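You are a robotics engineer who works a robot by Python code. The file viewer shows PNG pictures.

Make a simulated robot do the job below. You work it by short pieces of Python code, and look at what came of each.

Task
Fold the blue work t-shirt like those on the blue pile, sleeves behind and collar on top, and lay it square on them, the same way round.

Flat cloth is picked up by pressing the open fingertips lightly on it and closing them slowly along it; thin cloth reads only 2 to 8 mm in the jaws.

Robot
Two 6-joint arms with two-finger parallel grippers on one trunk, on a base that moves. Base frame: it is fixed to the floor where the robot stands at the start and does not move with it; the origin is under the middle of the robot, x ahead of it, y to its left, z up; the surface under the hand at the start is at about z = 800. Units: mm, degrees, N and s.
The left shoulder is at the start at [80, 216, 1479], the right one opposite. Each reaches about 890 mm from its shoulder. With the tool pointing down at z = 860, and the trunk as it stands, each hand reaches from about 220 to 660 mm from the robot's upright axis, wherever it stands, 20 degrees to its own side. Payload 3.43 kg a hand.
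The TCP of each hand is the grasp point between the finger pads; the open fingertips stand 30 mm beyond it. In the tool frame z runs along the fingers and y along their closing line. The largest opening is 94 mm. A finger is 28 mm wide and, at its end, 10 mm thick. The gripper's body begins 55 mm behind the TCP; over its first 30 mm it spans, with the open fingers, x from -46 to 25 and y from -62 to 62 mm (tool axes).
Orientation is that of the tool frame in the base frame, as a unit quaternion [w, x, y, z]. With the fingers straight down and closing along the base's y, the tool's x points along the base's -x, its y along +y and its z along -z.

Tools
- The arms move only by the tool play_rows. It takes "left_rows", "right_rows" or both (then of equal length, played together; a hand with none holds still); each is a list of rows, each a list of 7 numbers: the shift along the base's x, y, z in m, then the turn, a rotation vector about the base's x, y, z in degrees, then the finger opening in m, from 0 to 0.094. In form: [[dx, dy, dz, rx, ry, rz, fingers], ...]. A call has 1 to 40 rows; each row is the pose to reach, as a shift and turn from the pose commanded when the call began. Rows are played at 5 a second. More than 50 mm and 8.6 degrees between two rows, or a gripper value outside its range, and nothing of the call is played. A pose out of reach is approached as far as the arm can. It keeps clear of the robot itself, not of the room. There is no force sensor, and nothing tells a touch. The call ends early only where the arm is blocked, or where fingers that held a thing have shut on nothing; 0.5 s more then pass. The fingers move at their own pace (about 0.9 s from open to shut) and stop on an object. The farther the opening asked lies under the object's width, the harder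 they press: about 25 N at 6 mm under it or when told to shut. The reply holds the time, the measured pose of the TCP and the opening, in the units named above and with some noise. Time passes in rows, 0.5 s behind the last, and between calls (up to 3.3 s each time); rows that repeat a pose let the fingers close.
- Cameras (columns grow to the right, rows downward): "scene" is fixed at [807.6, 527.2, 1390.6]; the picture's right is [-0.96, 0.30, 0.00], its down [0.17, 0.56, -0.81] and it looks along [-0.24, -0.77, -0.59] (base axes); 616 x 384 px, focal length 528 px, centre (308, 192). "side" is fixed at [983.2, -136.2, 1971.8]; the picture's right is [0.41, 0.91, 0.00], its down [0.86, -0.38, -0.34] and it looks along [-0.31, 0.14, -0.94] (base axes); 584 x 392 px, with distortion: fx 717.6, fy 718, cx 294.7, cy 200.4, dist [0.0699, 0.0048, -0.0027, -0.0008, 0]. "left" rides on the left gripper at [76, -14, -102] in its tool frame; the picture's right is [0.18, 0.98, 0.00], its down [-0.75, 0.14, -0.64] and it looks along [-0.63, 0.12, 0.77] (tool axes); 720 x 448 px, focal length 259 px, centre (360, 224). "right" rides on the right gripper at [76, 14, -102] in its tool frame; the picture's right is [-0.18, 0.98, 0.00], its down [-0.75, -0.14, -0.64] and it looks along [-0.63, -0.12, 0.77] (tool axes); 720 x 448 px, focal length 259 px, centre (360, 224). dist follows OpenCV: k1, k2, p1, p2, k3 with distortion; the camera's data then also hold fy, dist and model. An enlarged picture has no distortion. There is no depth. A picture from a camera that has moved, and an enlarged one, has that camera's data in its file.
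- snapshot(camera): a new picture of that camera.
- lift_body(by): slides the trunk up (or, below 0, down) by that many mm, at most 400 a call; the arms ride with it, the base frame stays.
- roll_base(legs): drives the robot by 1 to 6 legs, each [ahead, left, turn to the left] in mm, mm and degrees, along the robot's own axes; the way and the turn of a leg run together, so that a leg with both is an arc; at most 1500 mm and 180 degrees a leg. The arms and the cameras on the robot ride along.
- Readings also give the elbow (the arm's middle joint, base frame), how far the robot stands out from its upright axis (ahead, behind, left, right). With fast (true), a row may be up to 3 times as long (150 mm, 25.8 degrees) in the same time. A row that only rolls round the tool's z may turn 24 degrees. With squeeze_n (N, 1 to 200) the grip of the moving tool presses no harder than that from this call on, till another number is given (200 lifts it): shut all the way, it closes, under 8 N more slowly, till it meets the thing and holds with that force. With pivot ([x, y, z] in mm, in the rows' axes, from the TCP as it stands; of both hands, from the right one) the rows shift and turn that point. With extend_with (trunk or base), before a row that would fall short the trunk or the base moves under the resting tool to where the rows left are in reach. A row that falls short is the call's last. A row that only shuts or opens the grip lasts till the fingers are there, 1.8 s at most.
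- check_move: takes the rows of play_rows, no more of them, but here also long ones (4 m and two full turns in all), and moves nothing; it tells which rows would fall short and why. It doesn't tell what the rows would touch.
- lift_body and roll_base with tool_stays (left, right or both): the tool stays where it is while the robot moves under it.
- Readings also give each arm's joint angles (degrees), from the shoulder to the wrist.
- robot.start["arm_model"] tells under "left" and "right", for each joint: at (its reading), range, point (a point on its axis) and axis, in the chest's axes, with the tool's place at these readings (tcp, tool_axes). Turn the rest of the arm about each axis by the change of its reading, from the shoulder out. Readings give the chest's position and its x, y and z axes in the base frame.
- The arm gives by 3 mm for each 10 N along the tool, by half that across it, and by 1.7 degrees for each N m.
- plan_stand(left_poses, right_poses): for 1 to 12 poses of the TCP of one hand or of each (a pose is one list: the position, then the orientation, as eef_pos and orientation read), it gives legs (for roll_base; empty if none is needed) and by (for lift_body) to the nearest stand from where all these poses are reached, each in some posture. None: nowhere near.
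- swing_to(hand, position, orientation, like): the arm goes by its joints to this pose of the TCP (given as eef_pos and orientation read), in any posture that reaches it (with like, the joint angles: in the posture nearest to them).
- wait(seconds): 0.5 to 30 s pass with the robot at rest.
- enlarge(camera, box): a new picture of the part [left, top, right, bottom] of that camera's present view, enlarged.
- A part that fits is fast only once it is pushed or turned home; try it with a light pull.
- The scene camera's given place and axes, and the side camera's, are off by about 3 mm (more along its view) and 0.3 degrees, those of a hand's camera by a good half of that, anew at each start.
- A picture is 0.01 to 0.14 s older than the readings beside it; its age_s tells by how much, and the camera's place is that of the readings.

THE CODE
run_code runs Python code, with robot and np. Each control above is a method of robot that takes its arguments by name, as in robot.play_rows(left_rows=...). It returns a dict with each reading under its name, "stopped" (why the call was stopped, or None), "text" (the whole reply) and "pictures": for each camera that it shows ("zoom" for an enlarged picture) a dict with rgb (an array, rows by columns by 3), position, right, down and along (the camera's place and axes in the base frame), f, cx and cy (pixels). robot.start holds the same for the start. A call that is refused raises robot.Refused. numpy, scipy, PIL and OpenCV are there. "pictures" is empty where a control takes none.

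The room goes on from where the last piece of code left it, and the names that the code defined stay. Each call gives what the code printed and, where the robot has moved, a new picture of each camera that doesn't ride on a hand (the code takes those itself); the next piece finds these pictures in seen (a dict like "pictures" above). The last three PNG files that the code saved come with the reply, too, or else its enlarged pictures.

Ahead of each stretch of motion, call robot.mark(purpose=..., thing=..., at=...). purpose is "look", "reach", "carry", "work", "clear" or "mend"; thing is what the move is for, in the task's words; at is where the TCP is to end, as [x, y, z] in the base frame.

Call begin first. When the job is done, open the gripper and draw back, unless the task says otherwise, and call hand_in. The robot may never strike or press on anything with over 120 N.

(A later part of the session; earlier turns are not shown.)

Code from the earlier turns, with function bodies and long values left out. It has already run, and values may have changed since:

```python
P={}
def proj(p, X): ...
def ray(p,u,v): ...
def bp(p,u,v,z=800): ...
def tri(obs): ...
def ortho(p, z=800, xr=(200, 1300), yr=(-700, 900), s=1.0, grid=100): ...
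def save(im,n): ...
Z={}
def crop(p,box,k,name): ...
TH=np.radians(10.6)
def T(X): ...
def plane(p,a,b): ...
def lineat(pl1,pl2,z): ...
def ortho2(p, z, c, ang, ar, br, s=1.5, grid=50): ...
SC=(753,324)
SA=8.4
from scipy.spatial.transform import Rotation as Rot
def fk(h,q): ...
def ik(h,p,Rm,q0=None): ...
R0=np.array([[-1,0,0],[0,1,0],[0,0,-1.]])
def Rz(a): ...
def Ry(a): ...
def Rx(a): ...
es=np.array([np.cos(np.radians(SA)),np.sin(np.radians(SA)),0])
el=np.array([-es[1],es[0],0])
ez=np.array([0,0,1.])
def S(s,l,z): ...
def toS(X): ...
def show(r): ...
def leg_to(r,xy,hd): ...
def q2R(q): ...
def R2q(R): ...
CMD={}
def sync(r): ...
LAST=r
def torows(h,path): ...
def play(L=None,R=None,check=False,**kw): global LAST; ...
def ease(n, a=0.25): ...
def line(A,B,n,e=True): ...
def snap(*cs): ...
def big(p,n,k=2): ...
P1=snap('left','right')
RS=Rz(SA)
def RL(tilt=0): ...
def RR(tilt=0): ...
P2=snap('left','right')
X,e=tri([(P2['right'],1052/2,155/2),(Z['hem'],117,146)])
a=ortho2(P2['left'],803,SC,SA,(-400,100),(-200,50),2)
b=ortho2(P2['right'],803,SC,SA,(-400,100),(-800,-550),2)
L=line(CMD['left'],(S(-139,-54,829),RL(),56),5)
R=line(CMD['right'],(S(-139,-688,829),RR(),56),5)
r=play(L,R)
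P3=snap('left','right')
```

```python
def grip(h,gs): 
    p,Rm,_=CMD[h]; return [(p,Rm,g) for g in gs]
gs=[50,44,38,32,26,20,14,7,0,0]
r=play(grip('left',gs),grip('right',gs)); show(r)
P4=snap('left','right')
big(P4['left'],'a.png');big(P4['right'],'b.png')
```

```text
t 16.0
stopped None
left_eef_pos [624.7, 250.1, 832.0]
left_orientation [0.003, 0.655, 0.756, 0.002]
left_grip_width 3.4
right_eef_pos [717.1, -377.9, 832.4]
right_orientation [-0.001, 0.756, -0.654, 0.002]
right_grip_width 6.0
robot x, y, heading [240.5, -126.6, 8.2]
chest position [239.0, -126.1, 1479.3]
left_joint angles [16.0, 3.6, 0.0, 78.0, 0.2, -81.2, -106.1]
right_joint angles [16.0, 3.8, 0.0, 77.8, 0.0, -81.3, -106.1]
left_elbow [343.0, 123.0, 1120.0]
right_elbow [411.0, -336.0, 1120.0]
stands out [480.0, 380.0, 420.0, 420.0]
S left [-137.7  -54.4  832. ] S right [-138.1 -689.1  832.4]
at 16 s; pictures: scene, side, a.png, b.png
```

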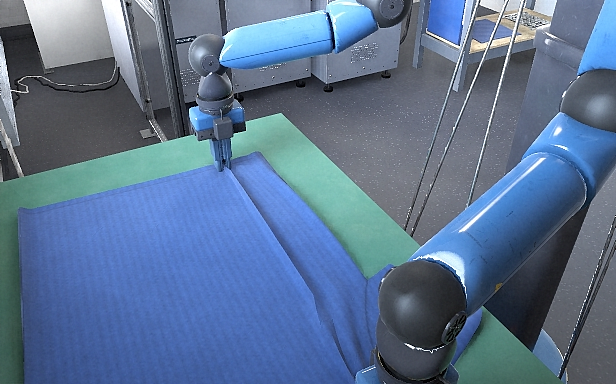

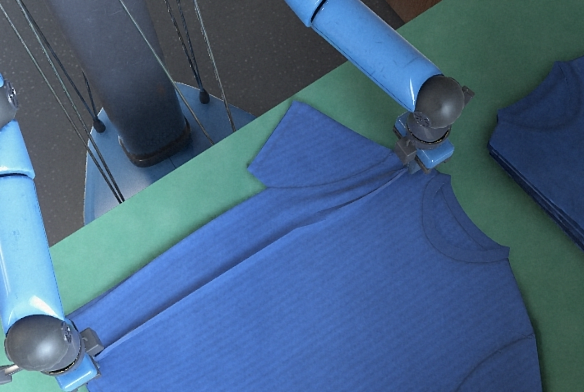

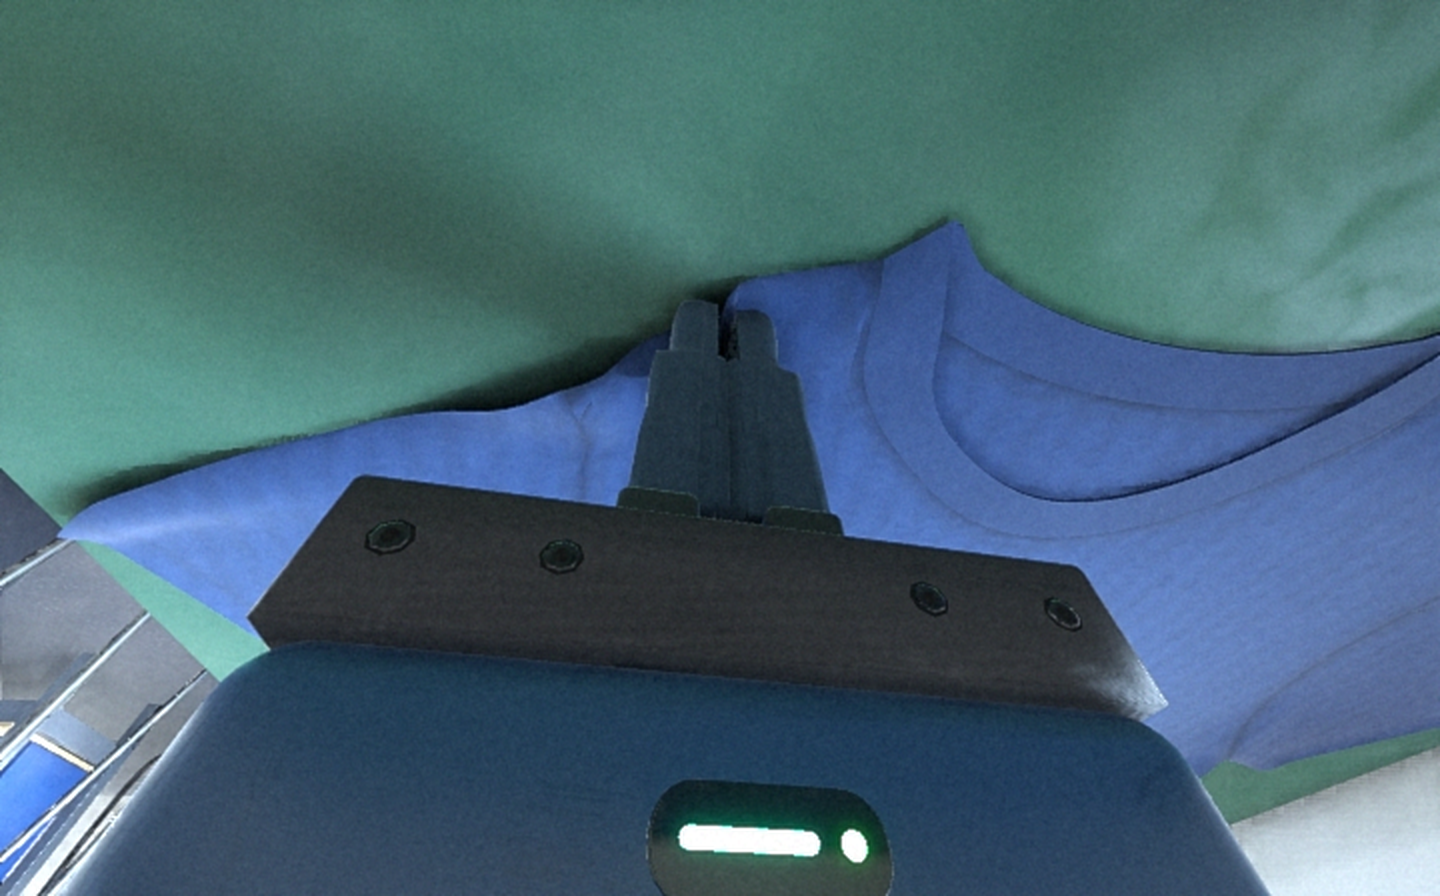

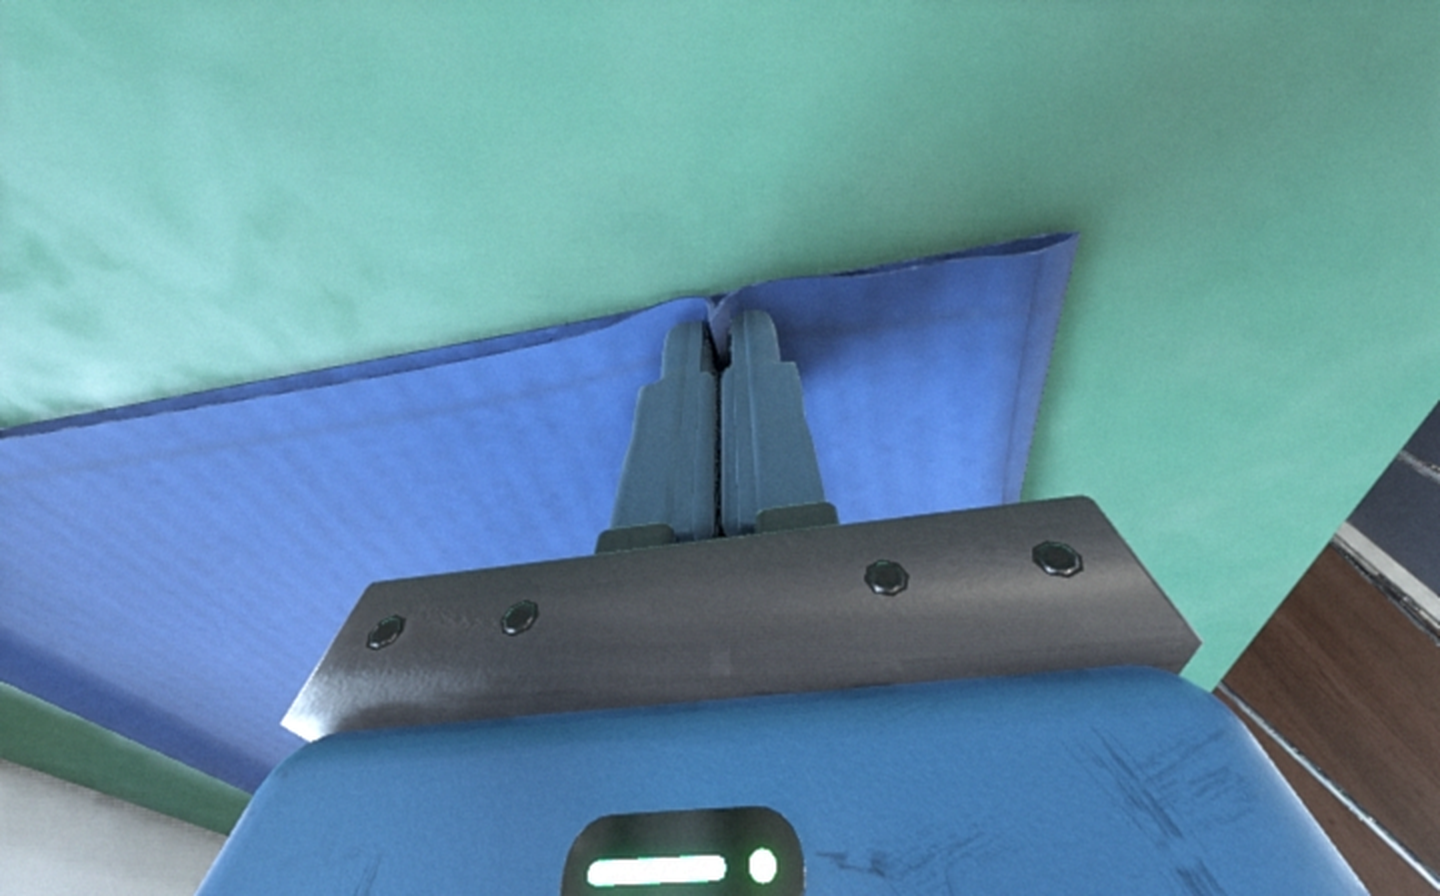

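```python
z1=robot.enlarge(camera='left',box=[300,115,420,195])['pictures']['zoom']
z2=robot.enlarge(camera='right',box=[300,115,420,195])['pictures']['zoom']
z3=robot.enlarge(camera='side',box=[300,110,470,230])['pictures']['zoom']
```

```text
at 16 s; pictures: 037_zoom.png, 038_zoom.png, 039_zoom.png
```

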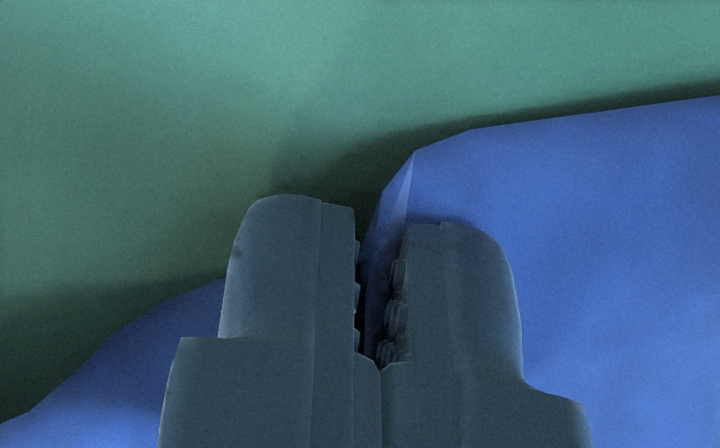

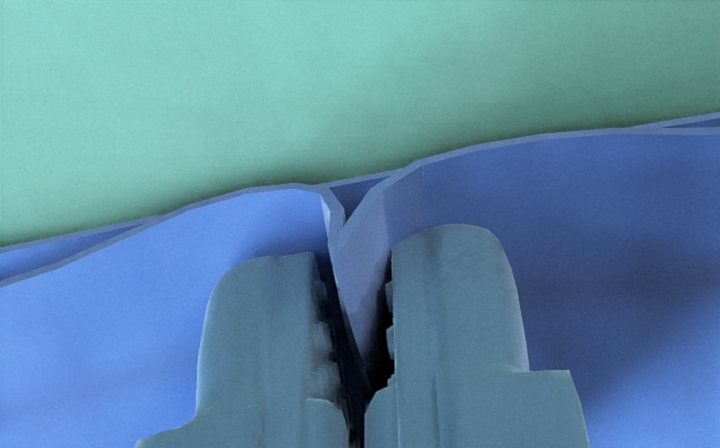

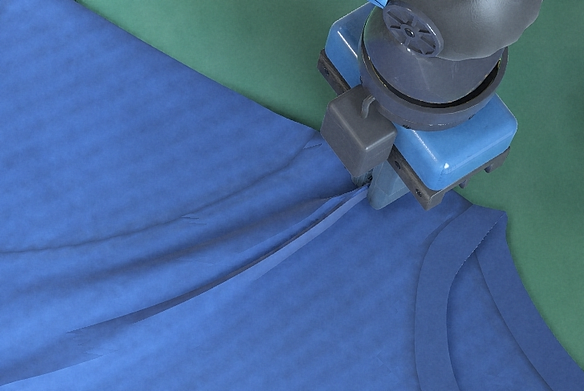

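```python
robot.mark(purpose='mend',thing='hem of the blue work t-shirt, both layers',at=[float(v) for v in S(-139,-690,830)])
p,Rm,_=CMD['right']
RE0=RS@Rx(3)@R0   # closing along the shirt's length, the finger outside the hem (-l) a little lower
print('outer finger dz',(RE0@np.array([0,-26,0]))[2])
R=[(p,Rm,54)]
R+=[(p+np.array([0,0,14.]),Rm,54)]
R+=line((p+np.array([0,0,14.]),Rm,54),(S(-139,-692,852),RE0,52),11,e=False)
r=play(R=R); show(r)
P5=snap('right'); big(P5['right'],'a.png')
save(ortho2(P5['right'],803,SC,SA,(-300,50),(-800,-500),2.5),'b.png')
```

```text
outer finger dz -1.3607348623165396
t 19.9
stopped None
left_eef_pos [624.9, 250.0, 832.0]
left_orientation [0.002, 0.655, 0.756, 0.002]
left_grip_width 3.4
right_eef_pos [716.6, -382.1, 851.6]
right_orientation [0.001, -0.073, 0.997, 0.027]
right_grip_width 51.2
robot x, y, heading [240.5, -126.6, 8.2]
chest position [239.9, -126.8, 1479.4]
left_joint angles [16.0, 3.6, 0.0, 78.0, 0.1, -81.3, -106.1]
right_joint angles [18.3, 3.5, 0.0, 81.6, 3.0, -85.9, -18.7]
left_elbow [343.0, 123.0, 1120.0]
right_elbow [409.0, -338.0, 1120.0]
stands out [480.0, 380.0, 420.0, 380.0]
S left [-137.5  -54.5  832. ] S right [-139.2 -693.2  851.6]
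at 20 s; pictures: scene, side, a.png, b.png
```

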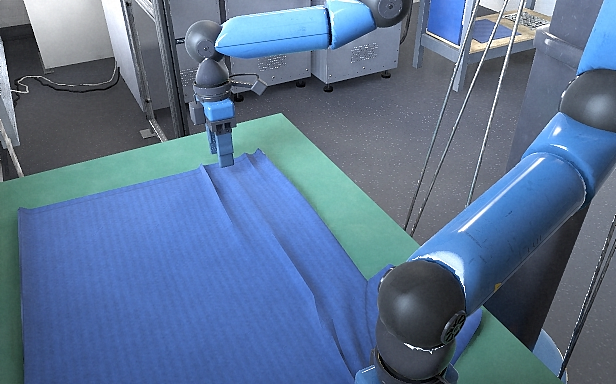

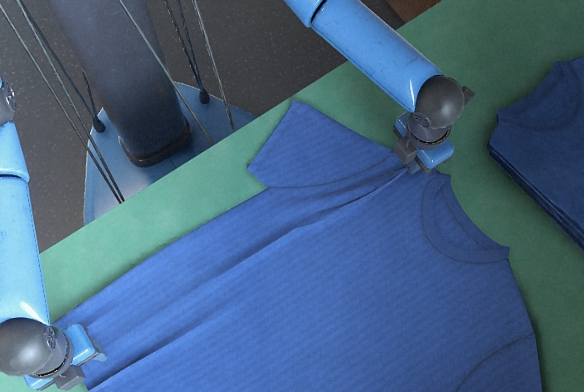

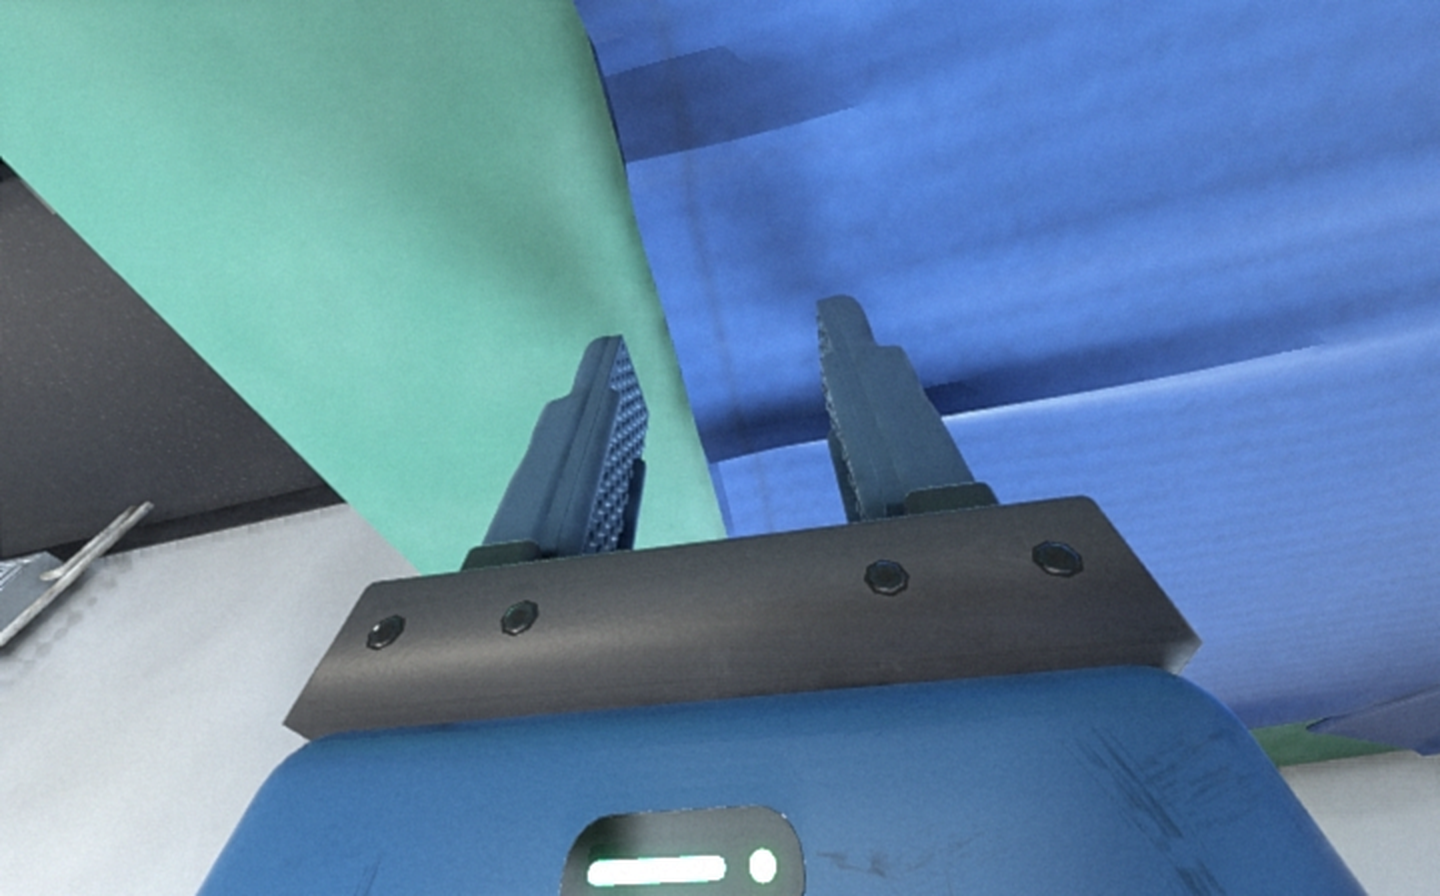

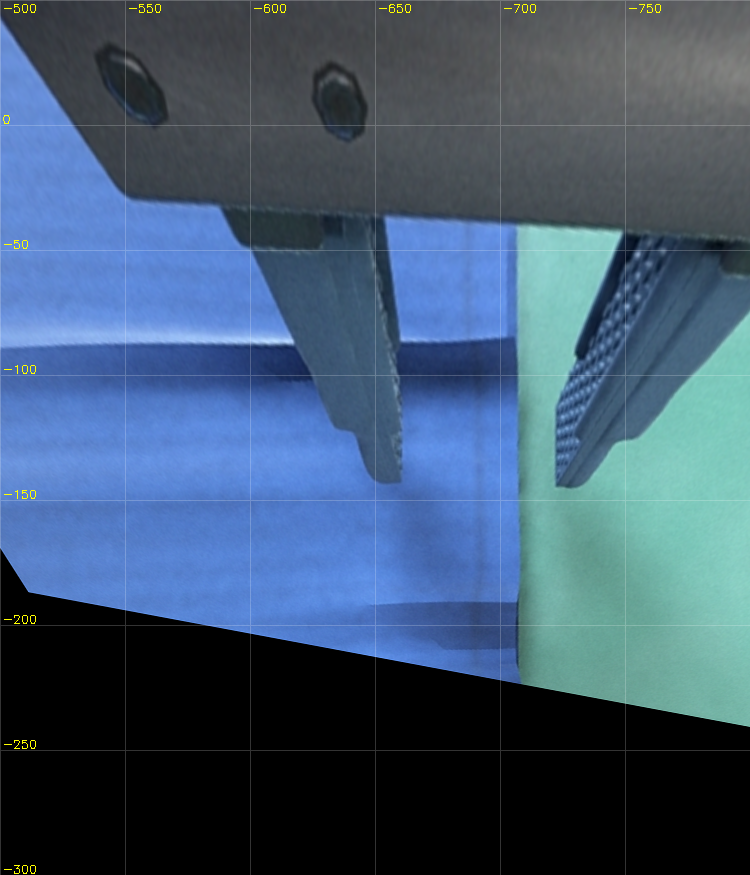

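```python
def edge_pose(base_R,pin,dirv,g,tilt,zout):
    # pin: xy of the inner pad's tip edge; dirv: unit vector from inner to outer finger; outer tip at height zout
    ax=np.cross(ez,dirv)   # turning about this axis lowers the outer side
    Rm=Rot.from_rotvec(ax*np.radians(tilt)).as_matrix()@base_R
    d=Rot.from_rotvec(ax*np.radians(tilt)).as_matrix()@dirv
    tip=np.array([pin[0],pin[1],0])+d*g/2; tip[2]=zout-d[2]*g/2
    return tip-30*Rm[:,2],Rm
RD=RS@R0
pin=S(-139,-663,0)
p,Rm=edge_pose(RD,pin,-el,52,3,797.5); print(toS(p),np.abs(Rm-RE0).max())
R=line(CMD['right'],(p,Rm,52),3)
R+=[R[-1]]
for g,t in zip([47,42,37,32,27,22,17,12,6],[3,3.2,3.5,4,4.5,5.2,6,6.5,7]):
    p,Rm=edge_pose(RD,pin,-el,g,t,797.5); R.append((p,Rm,g if g>6 else 0))
R+=[R[-1]]
r=play(R=R); show(r)
P6=snap('right'); big(P6['right'],'a.png')
z2=robot.enlarge(camera='right',box=[300,115,420,195])['pictures']['zoom']; save(z2['rgb'],'b.png')
z3=robot.enlarge(camera='scene',box=[170,125,280,195])['pictures']['zoom']; save(z3['rgb'],'c.png')
```

```text
[-139.  -690.5  828.8] 1.1102230246251565e-16
t 23.2
stopped None
left_eef_pos [624.8, 250.0, 832.0]
left_orientation [0.002, 0.655, 0.756, 0.003]
left_grip_width 3.4
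right_eef_pos [715.1, -360.8, 831.3]
right_orientation [-0.003, -0.074, 0.995, 0.06]
right_grip_width 3.6
robot x, y, heading [240.5, -126.6, 8.2]
chest position [239.1, -126.4, 1479.3]
left_joint angles [16.0, 3.6, 0.0, 78.0, 0.1, -81.2, -106.1]
right_joint angles [17.1, 4.4, 0.0, 76.6, 6.6, -82.9, -18.2]
left_elbow [343.0, 123.0, 1120.0]
right_elbow [415.1, -338.0, 1121.0]
stands out [480.0, 380.0, 420.0, 380.0]
S left [-137.6  -54.5  832. ] S right [-137.5 -671.9  831.3]
at 23 s; pictures: scene, side, a.png, b.png, c.png
```

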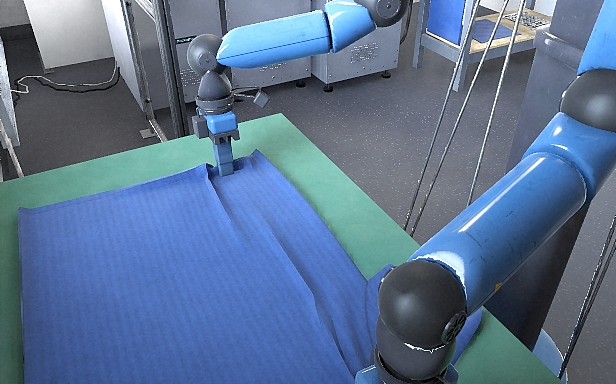

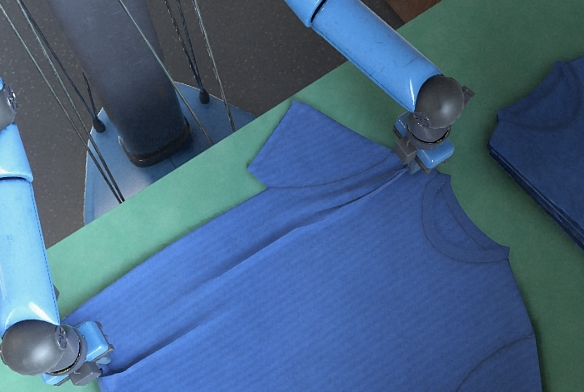

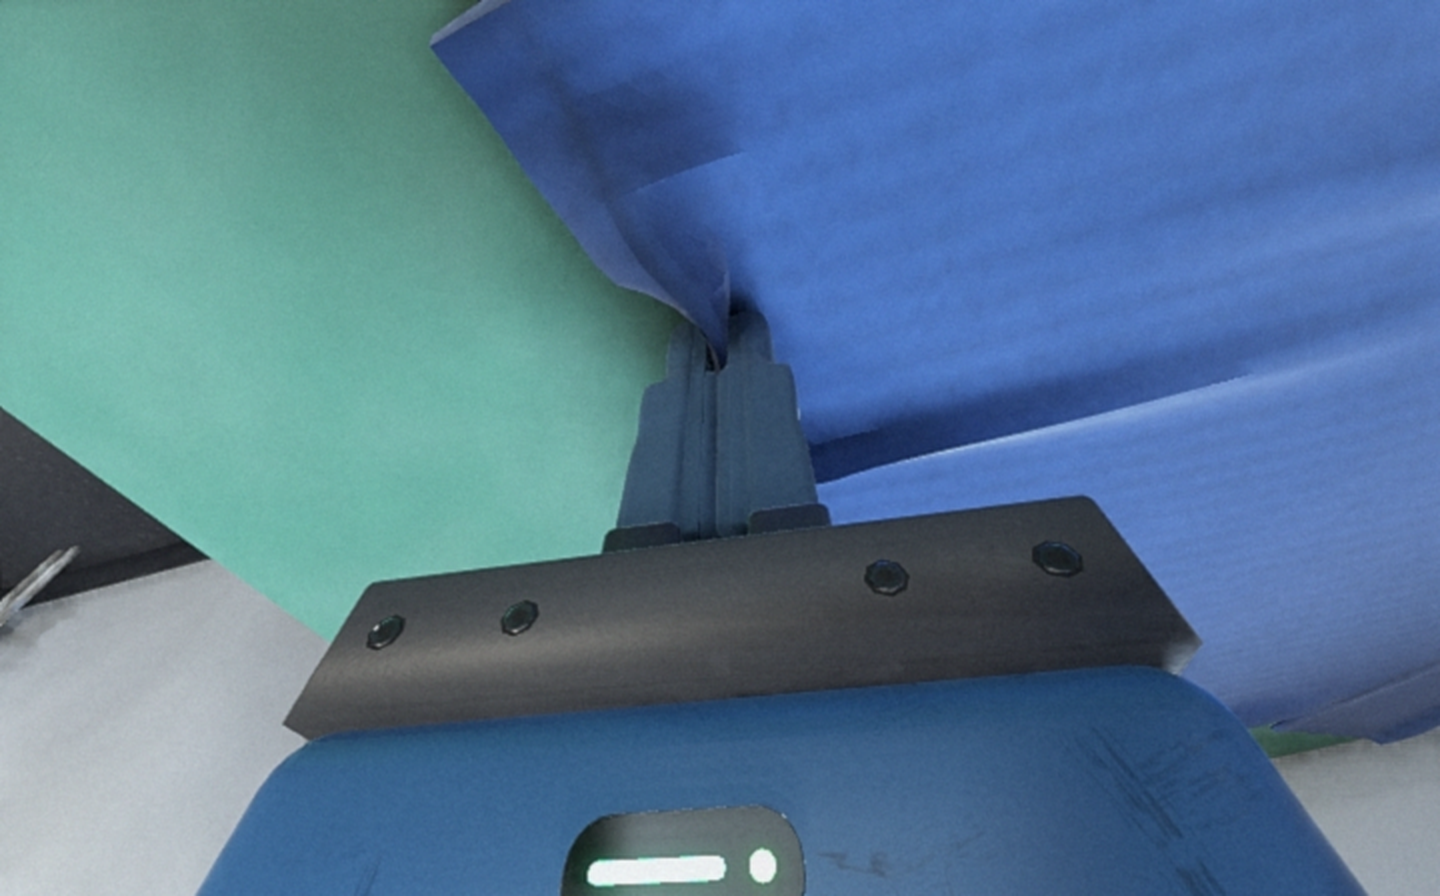

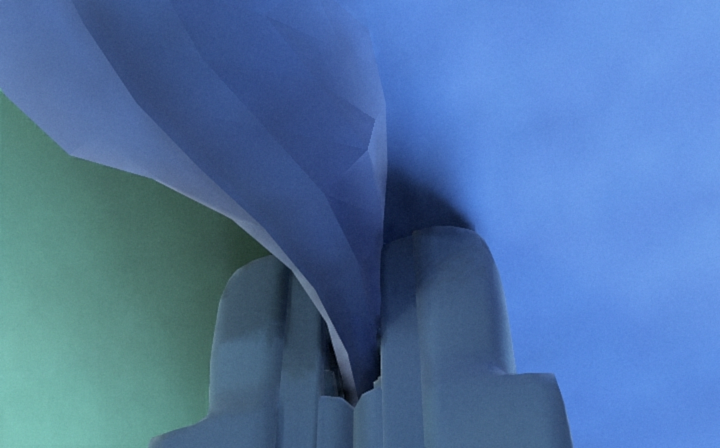

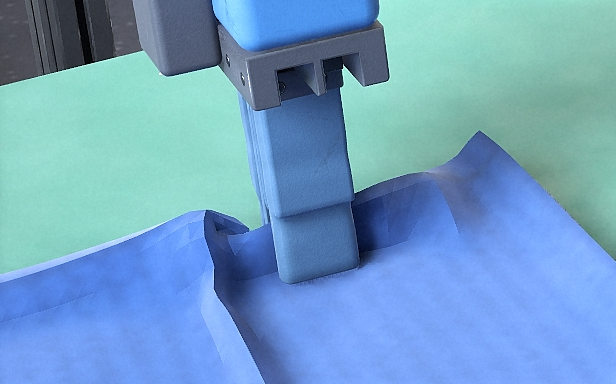

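```python
def RLt(tilt,inw=0): return Ry(-tilt)@Rx(-inw)@Rz(-90)@R0      # robot axes
def RRt(tilt,inw=7): return Ry(-tilt)@Rx(inw)@R0
def reach(h,lat,z,Rm,chest=1479,xs=range(150,950,20)):
    ok=[]; q=[10,30,0,90,0,-90,-90 if h=='left' else 0]
    for x in xs:
        tip=np.array([x,lat,z-chest]); qq,e=ik(h,tip-30*Rm[:,2],Rm,q)
        if e<1.0: ok.append(x); q=qq
    return (min(ok),max(ok)) if ok else None
for z,ts in [(1335,(50,60,70,80,90)),(1200,(40,50,60)),(1100,(25,35,45)),(1000,(15,30,45))]:
    for t in ts:
        print(z,t,reach('left',318,z,RLt(t)),reach('right',-302,z,RRt(t,7)),reach('right',-302,z,RRt(t,25)))
save(ortho2(P['right'],0,(0,0),10.6,(200,900),(-800,600),0.9,100),'a.png')
```

```text
1335 50 (590, 930) (590, 930) (550, 890)
1335 60 (530, 930) (530, 930) (470, 910)
1335 70 (550, 930) (550, 930) (470, 930)
1335 80 (550, 930) (530, 930) (450, 930)
1335 90 (530, 930) (510, 930) (430, 930)
1200 40 (470, 890) (450, 890) (490, 850)
1200 50 (470, 910) (470, 910) (390, 870)
1200 60 (470, 930) (470, 930) (350, 890)
1100 25 (370, 830) (370, 830) (490, 790)
1100 35 (390, 850) (370, 850) (370, 810)
1100 45 (370, 870) (370, 870) (330, 830)
1000 15 (150, 750) (150, 750) (370, 730)
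1000 30 (210, 810) (170, 810) (270, 770)
1000 45 (270, 830) (210, 830) (270, 790)
at 23 s; pictures: a.png
```

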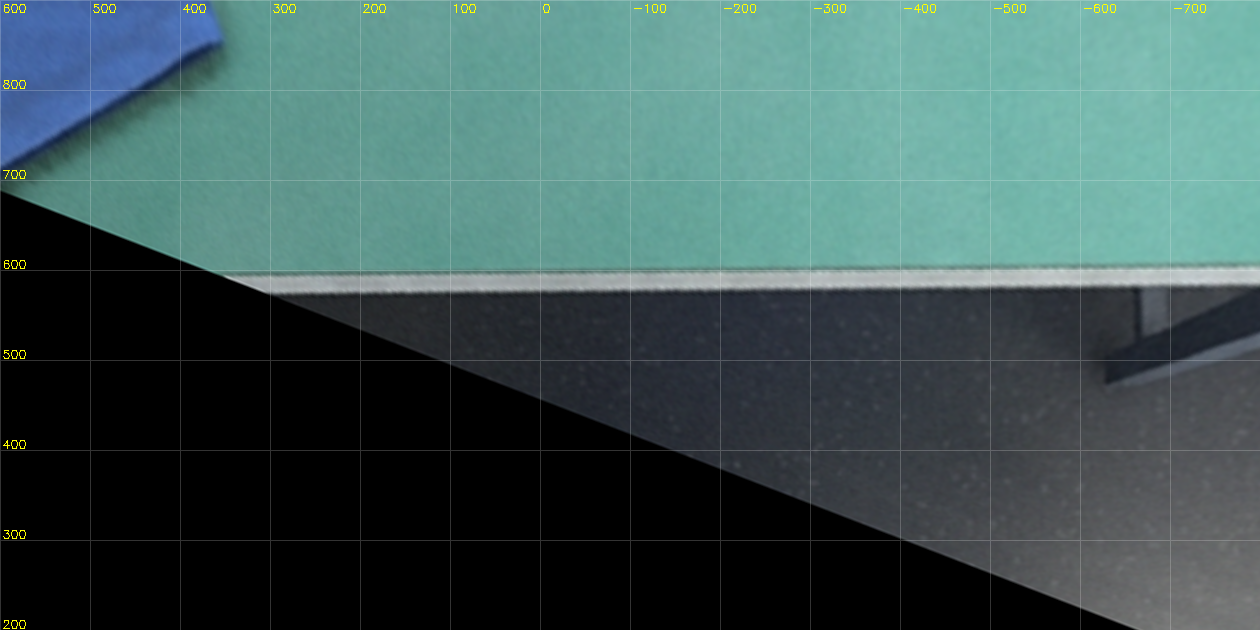

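```python
from scipy.interpolate import CubicSpline, PchipInterpolator
def tipof(h):
    p,Rm,_=CMD[h]; return p+30*Rm[:,2]
def curve(way,n,a=0.2,cols=None):
    # way: rows of numbers; smooth curve through them, n rows, eased by the arc length of the columns `cols`
    way=np.array(way,float); cols=cols if cols is not None else slice(0,2)
    d=np.r_[0,np.cumsum(np.maximum(np.linalg.norm(np.diff(way[:,cols],axis=0),axis=1),1e-3))]
    f=PchipInterpolator(d,way,axis=0)
    return f(ease(n,a)*d[-1])
def pairpath(W,g=0):
    # columns: s, z of the fingertips, tilt, l left, l right, inward turn of the right tool
    L=[];R=[]
    for s,z,t,ll,lr,inw in W:
        a=RS@RLt(t); b=RS@RRt(t,inw)
        L.append((S(s,ll,z)-30*a[:,2],a,g)); R.append((S(s,lr,z)-30*b[:,2],b,g))
    return L,R
print(toS(tipof('left')),toS(tipof('right')))
W=curve([[-139,799,0,-54,-666,7],[-136,850,2,-53,-669,10],[-100,980,17,-52,-671,16],[-22,1120,35,-52,-671,20]],14)
L,R=pairpath(W)
c=play(L,R,check=True)
robot.mark(purpose='work',thing='blue work t-shirt: lift it by the fold line to turn it over',at=[float(v) for v in L[-1][0]])
if 'every row' in c['text']:
    r=play(L,R); show(r)
    P7=snap('left','right'); big(P7['left'],'a.png');big(P7['right'],'b.png')
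```

```text
[-139.  -54.  799.] [-139.  -666.   797.9]
every row is in reach
t 26.7
stopped None
left_eef_pos [723.2, 266.5, 1144.0]
left_orientation [0.196, 0.625, 0.721, 0.226]
left_grip_width 3.4
right_eef_pos [815.8, -356.4, 1142.4]
right_orientation [0.282, -0.12, 0.933, 0.188]
right_grip_width 3.6
robot x, y, heading [240.5, -126.6, 8.2]
chest position [240.9, -126.0, 1479.2]
left_joint angles [17.1, 8.8, 0.0, 123.3, 9.8, -98.4, -102.7]
right_joint angles [25.6, 12.1, 0.0, 116.3, 33.8, -102.5, -16.8]
left_elbow [372.0, 138.0, 1127.0]
right_elbow [457.0, -361.0, 1133.0]
stands out [560.0, 380.0, 420.0, 440.0]
S left [ -37.9  -52.5 1144. ] S right [ -37.3 -682.3 1142.4]
at 27 s; pictures: scene, side, a.png, b.png
```

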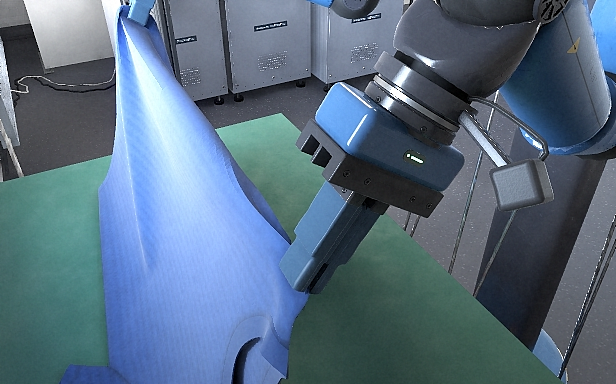

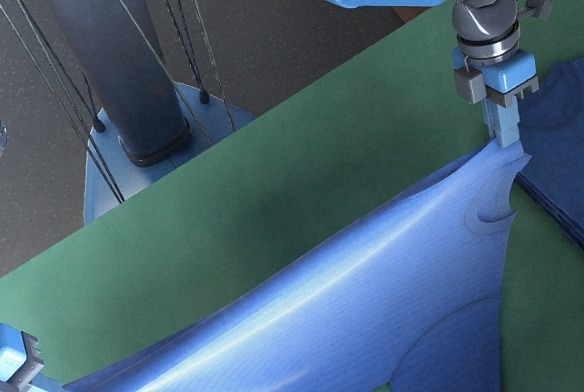

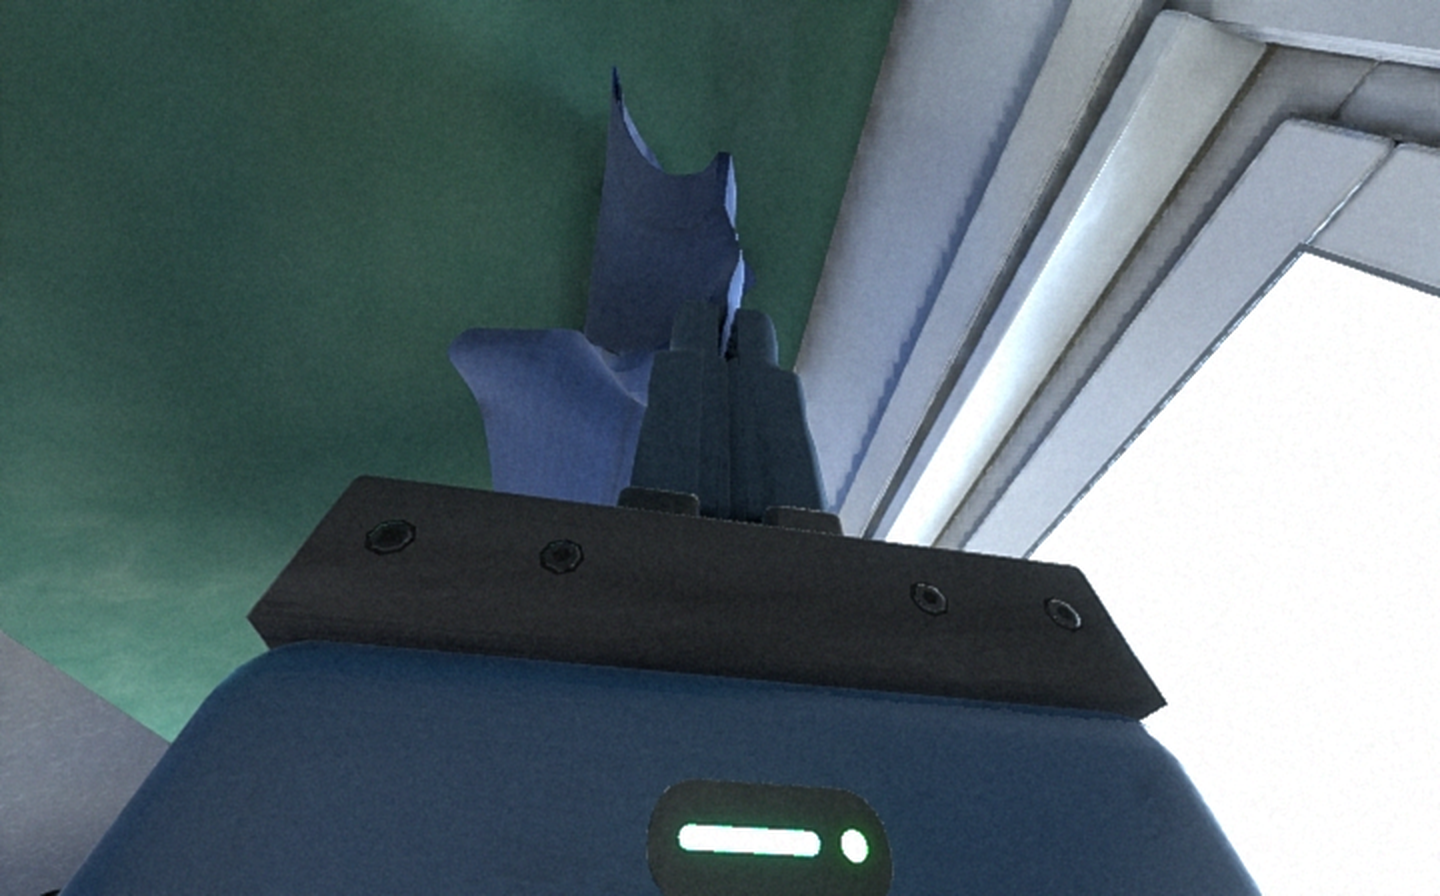

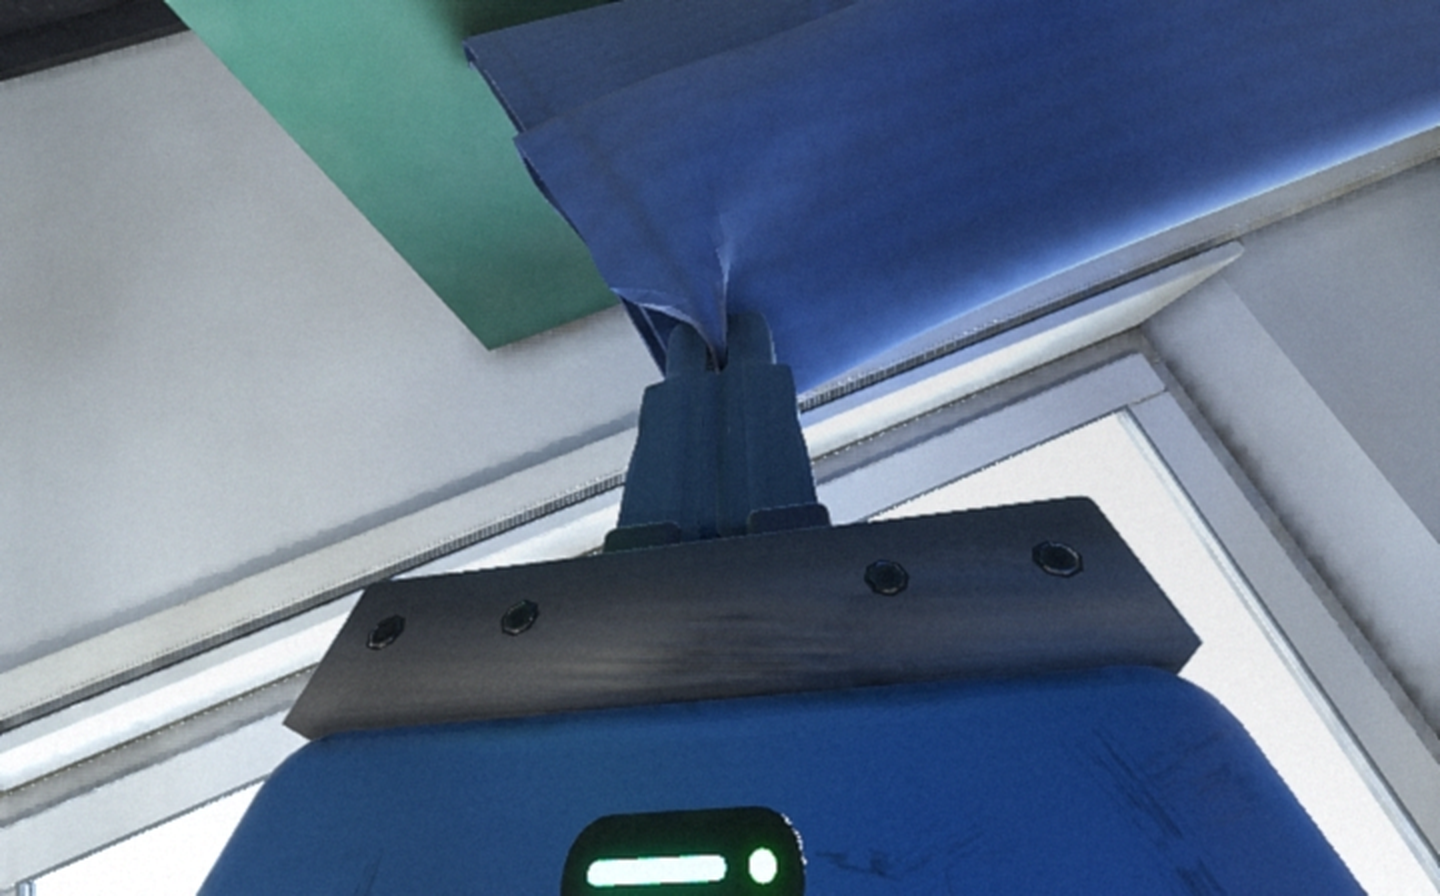

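```python
def carry_cmd(r0,r1):
    # the commanded poses ride with the base and the trunk
    x0,y0,h0=r0['robot x, y, heading'];x1,y1,h1=r1['robot x, y, heading']
    dz=r1['chest position'][2]-r0['chest position'][2]
    for h in CMD:
        p,Rm,g=CMD[h]; Q=Rz(h1-h0)
        CMD[h]=(Q@(p-[x0,y0,0])+[x1,y1,dz],Q@Rm,g)
def drive(s,l,hd=SA,**kw):
    global LAST
    r0=LAST; r=robot.roll_base(legs=[leg_to(r0,S(s,l,0),hd)],**kw); LAST=r
    if not kw.get('tool_stays'): carry_cmd(r0,r)
    if r['stopped']: print('STOPPED',r['text'])
    print('base in S',toS([*r['robot x, y, heading'][:2],0]),'cmd-meas',[(CMD[h][0]-r[h+'_eef_pos']).round(1) for h in CMD])
    return r
robot.mark(purpose='work',thing='blue work t-shirt: draw it back to turn it over',at=[float(v) for v in CMD['left'][0]-350*es])
r=drive(-922,-370); show(r)
```

```text
base in S [-923.6 -373.2    0. ] cmd-meas [array([-1.8, -2.1,  1.2]), array([-2.1, -2.2,  1.6])]
t 29.4
stopped None
left_eef_pos [374.8, 217.9, 1143.4]
left_orientation [0.194, 0.622, 0.724, 0.226]
left_grip_width 3.2
right_eef_pos [471.4, -403.8, 1141.5]
right_orientation [0.282, -0.124, 0.933, 0.187]
right_grip_width 3.6
robot x, y, heading [-106.2, -180.1, 8.5]
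chest position [-104.1, -177.3, 1479.2]
left_joint angles [17.0, 8.9, 0.0, 123.4, 9.8, -98.6, -102.7]
right_joint angles [25.5, 11.9, 0.0, 116.6, 33.7, -102.3, -16.9]
left_elbow [22.0, 87.0, 1127.0]
right_elbow [110.0, -411.0, 1132.0]
stands out [570.0, 380.0, 420.0, 440.0]
S left [-389.6  -49.7 1143.4] S right [-384.9 -678.9 1141.5]
at 29 s; pictures: scene, side
```

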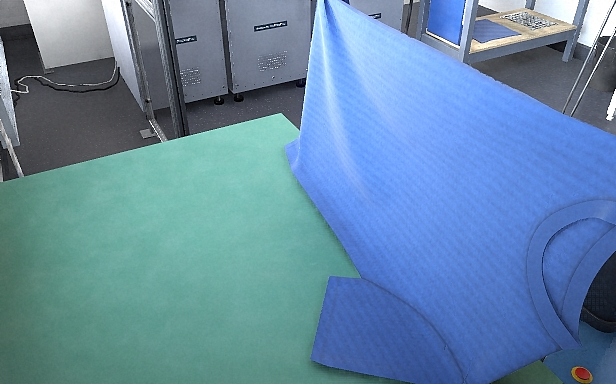

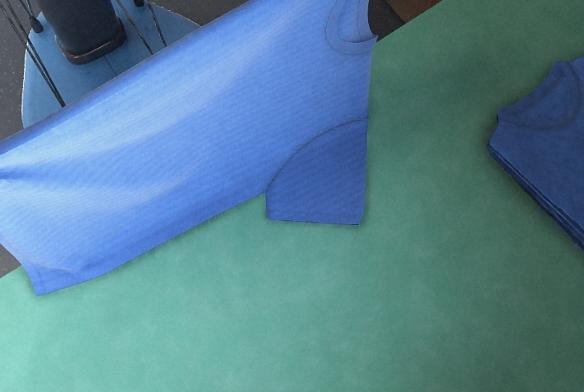

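```python
sync(LAST)
for h in CMD: CMD[h]=(CMD[h][0],CMD[h][1],0)
tl,tr=toS(tipof('left')),toS(tipof('right')); print(tl,tr)
W=curve([[-372,1119,35,tl[1],tr[1],20],[-374,1230,49,tl[1]+1,tr[1]-1.5,20],[-372,1335,62,tl[1]+2,tr[1]-3,20]],10)
L,R=pairpath(W)
c=play(L,R,check=True)
robot.mark(purpose='work',thing='blue work t-shirt: lift it clear to turn it over',at=[float(v) for v in L[-1][0]])
if 'every row' in c['text']:
    r=play(L,R); show(r)
    P8=snap('left','right'); big(P8['left'],'a.png');big(P8['right'],'b.png')
```

```text
[-372.6  -49.6 1118.7] [-368.8 -668.5 1118.4]
every row is in reach
t 34.5
stopped None
left_eef_pos [362.9, 218.2, 1350.4]
left_orientation [0.339, 0.56, 0.647, 0.391]
left_grip_width 3.2
right_eef_pos [457.6, -408.1, 1349.7]
right_orientation [0.495, -0.15, 0.835, 0.186]
right_grip_width 3.6
robot x, y, heading [-106.5, -180.2, 8.5]
chest position [-107.4, -177.7, 1479.2]
left_joint angles [22.1, 20.0, 0.0, 143.6, 20.3, -102.5, -96.3]
right_joint angles [31.3, 22.1, 0.0, 136.7, 47.7, -102.5, -6.9]
left_elbow [75.0, 129.0, 1152.0]
right_elbow [161.0, -445.0, 1158.0]
stands out [560.0, 380.0, 430.0, 440.0]
S left [-401.4  -47.7 1350.4] S right [-399.2 -681.1 1349.7]
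at 35 s; pictures: scene, side, a.png, b.png
```

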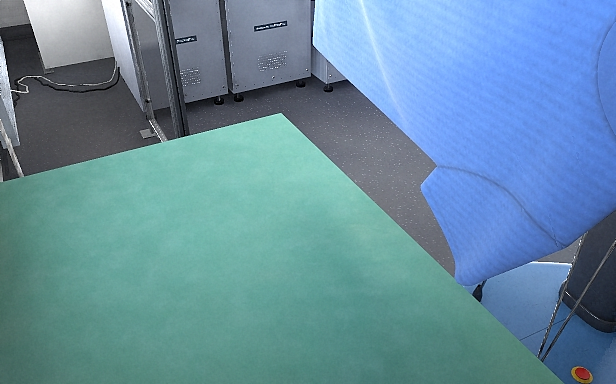

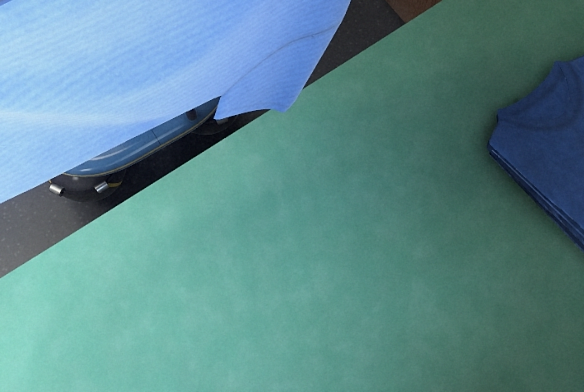

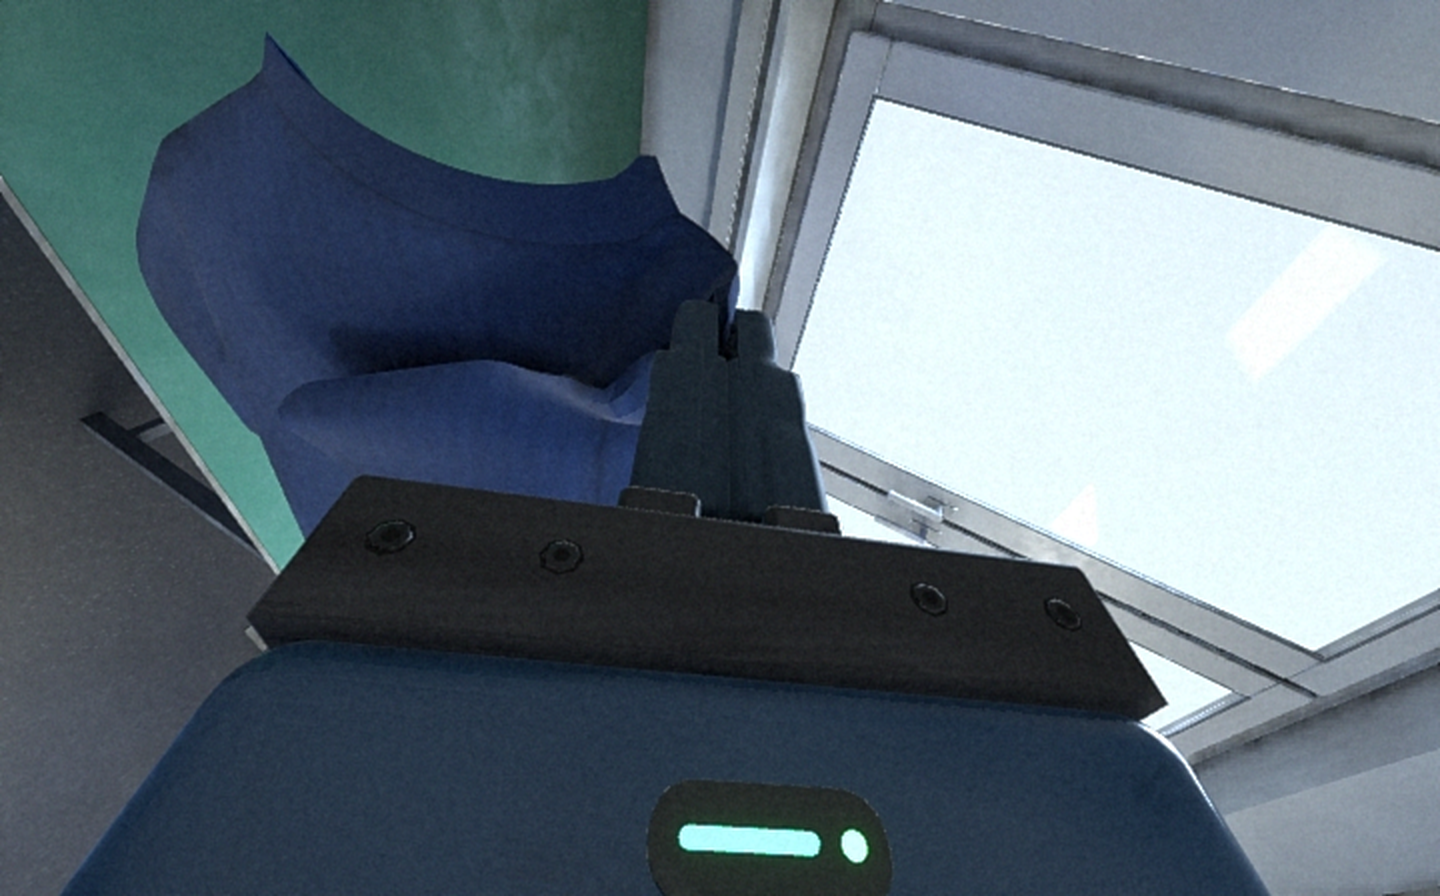

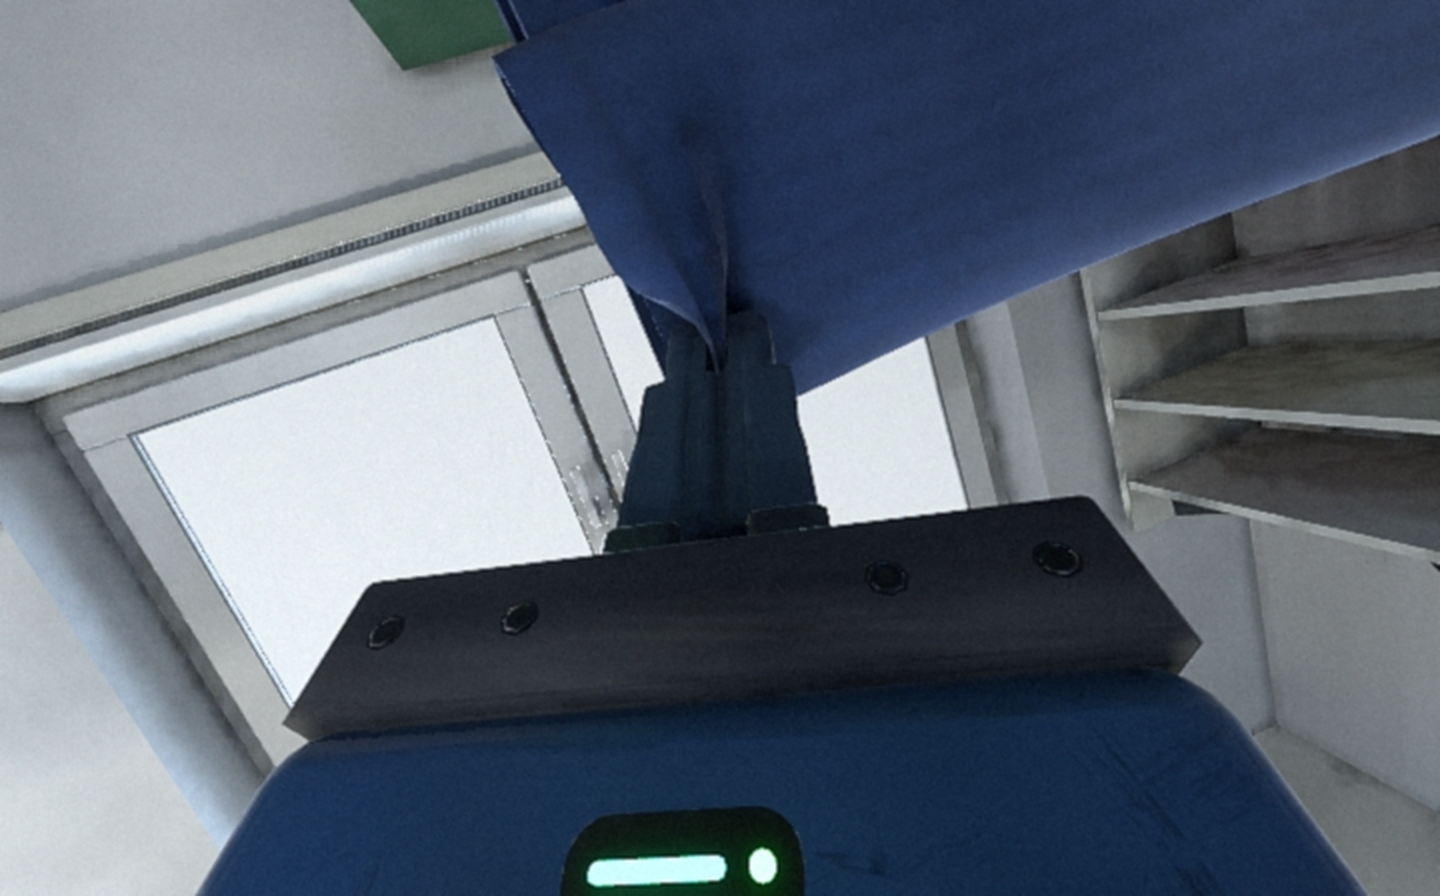

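```python
Q=snap('scene','side')
for nm,a,b in [('tip',(465,286),(286,111)),('cuff low',(420,187),(215,119)),('armpit',(437,165),(221,97))]:
    X,e=tri([(Q['scene'],*a),(Q['side'],*b)]); print(nm,toS(X),e)
# shelf: its back corner lies on the left wall (v=697..723)
def hit_v(p,u,v,V):
    d=ray(p,u,v); n=np.array([-np.sin(TH),np.cos(TH),0]); o=p['position']; return T(o+d*(V-o@n)/(d@n))
for uv in [(1232,215),(1237,253),(1246,338),(1262,420),(1255,518),(1277,727)]:
    print(uv,hit_v(P8['right'],uv[0]/2,uv[1]/2,715))
for uv in [(1100,315),(1113,403),(1130,485),(1130,530),(1080,275),(1439,280),(1439,425),(1439,555)]:
    print(uv,[hit_v(P8['right'],uv[0]/2,uv[1]/2,V) for V in (450,520)])
Z['shelf']=robot.enlarge(camera='right',box=[480,40,720,400])['pictures']['zoom']
```

```text
tip [-341.9 -188.8  836.4] [array([-4. ,  1.6]), array([-0.7, -3.4])]
cuff low [-347.4 -318.5  926.8] [array([-1.2,  0.5]), array([-0.3, -1.2])]
armpit [-353.3 -298.6  975.5] [array([-2.4,  1.1]), array([-0.4, -2.4])]
(1232, 215) [1139.4  715.  1434. ]
(1237, 253) [1138.8  715.  1509.2]
(1246, 338) [1141.1  715.  1685.1]
(1262, 420) [1130.2  715.  1865.9]
(1255, 518) [1166.6  715.  2109.3]
(1277, 727) [1176.9  715.  2703. ]
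(1100, 315) [array([1201.8,  450. , 1543.5]), array([1271.8,  520. , 1559.3])]
(1113, 403) [array([1208.3,  450. , 1738. ]), array([1278.8,  520. , 1768.1])]
(1130, 485) [array([1202.7,  450. , 1931.6]), array([1272.8,  520. , 1975.9])]
(1130, 530) [array([1223.3,  450. , 2050.9]), array([1295.,  520., 2104.])]
(1080, 275) [array([1231.6,  450. , 1454.5]), array([1303.9,  520. , 1463.7])]
(1439, 280) [array([ 739.2,  450. , 1547. ]), array([ 775.2,  520. , 1563. ])]
(1439, 425) [array([ 744.5,  450. , 1735.7]), array([ 781. ,  520. , 1765.6])]
(1439, 555) [array([ 750. ,  450. , 1928.4]), array([ 786.9,  520. , 1972.4])]
at 36 s; pictures: 062_zoom.png
```

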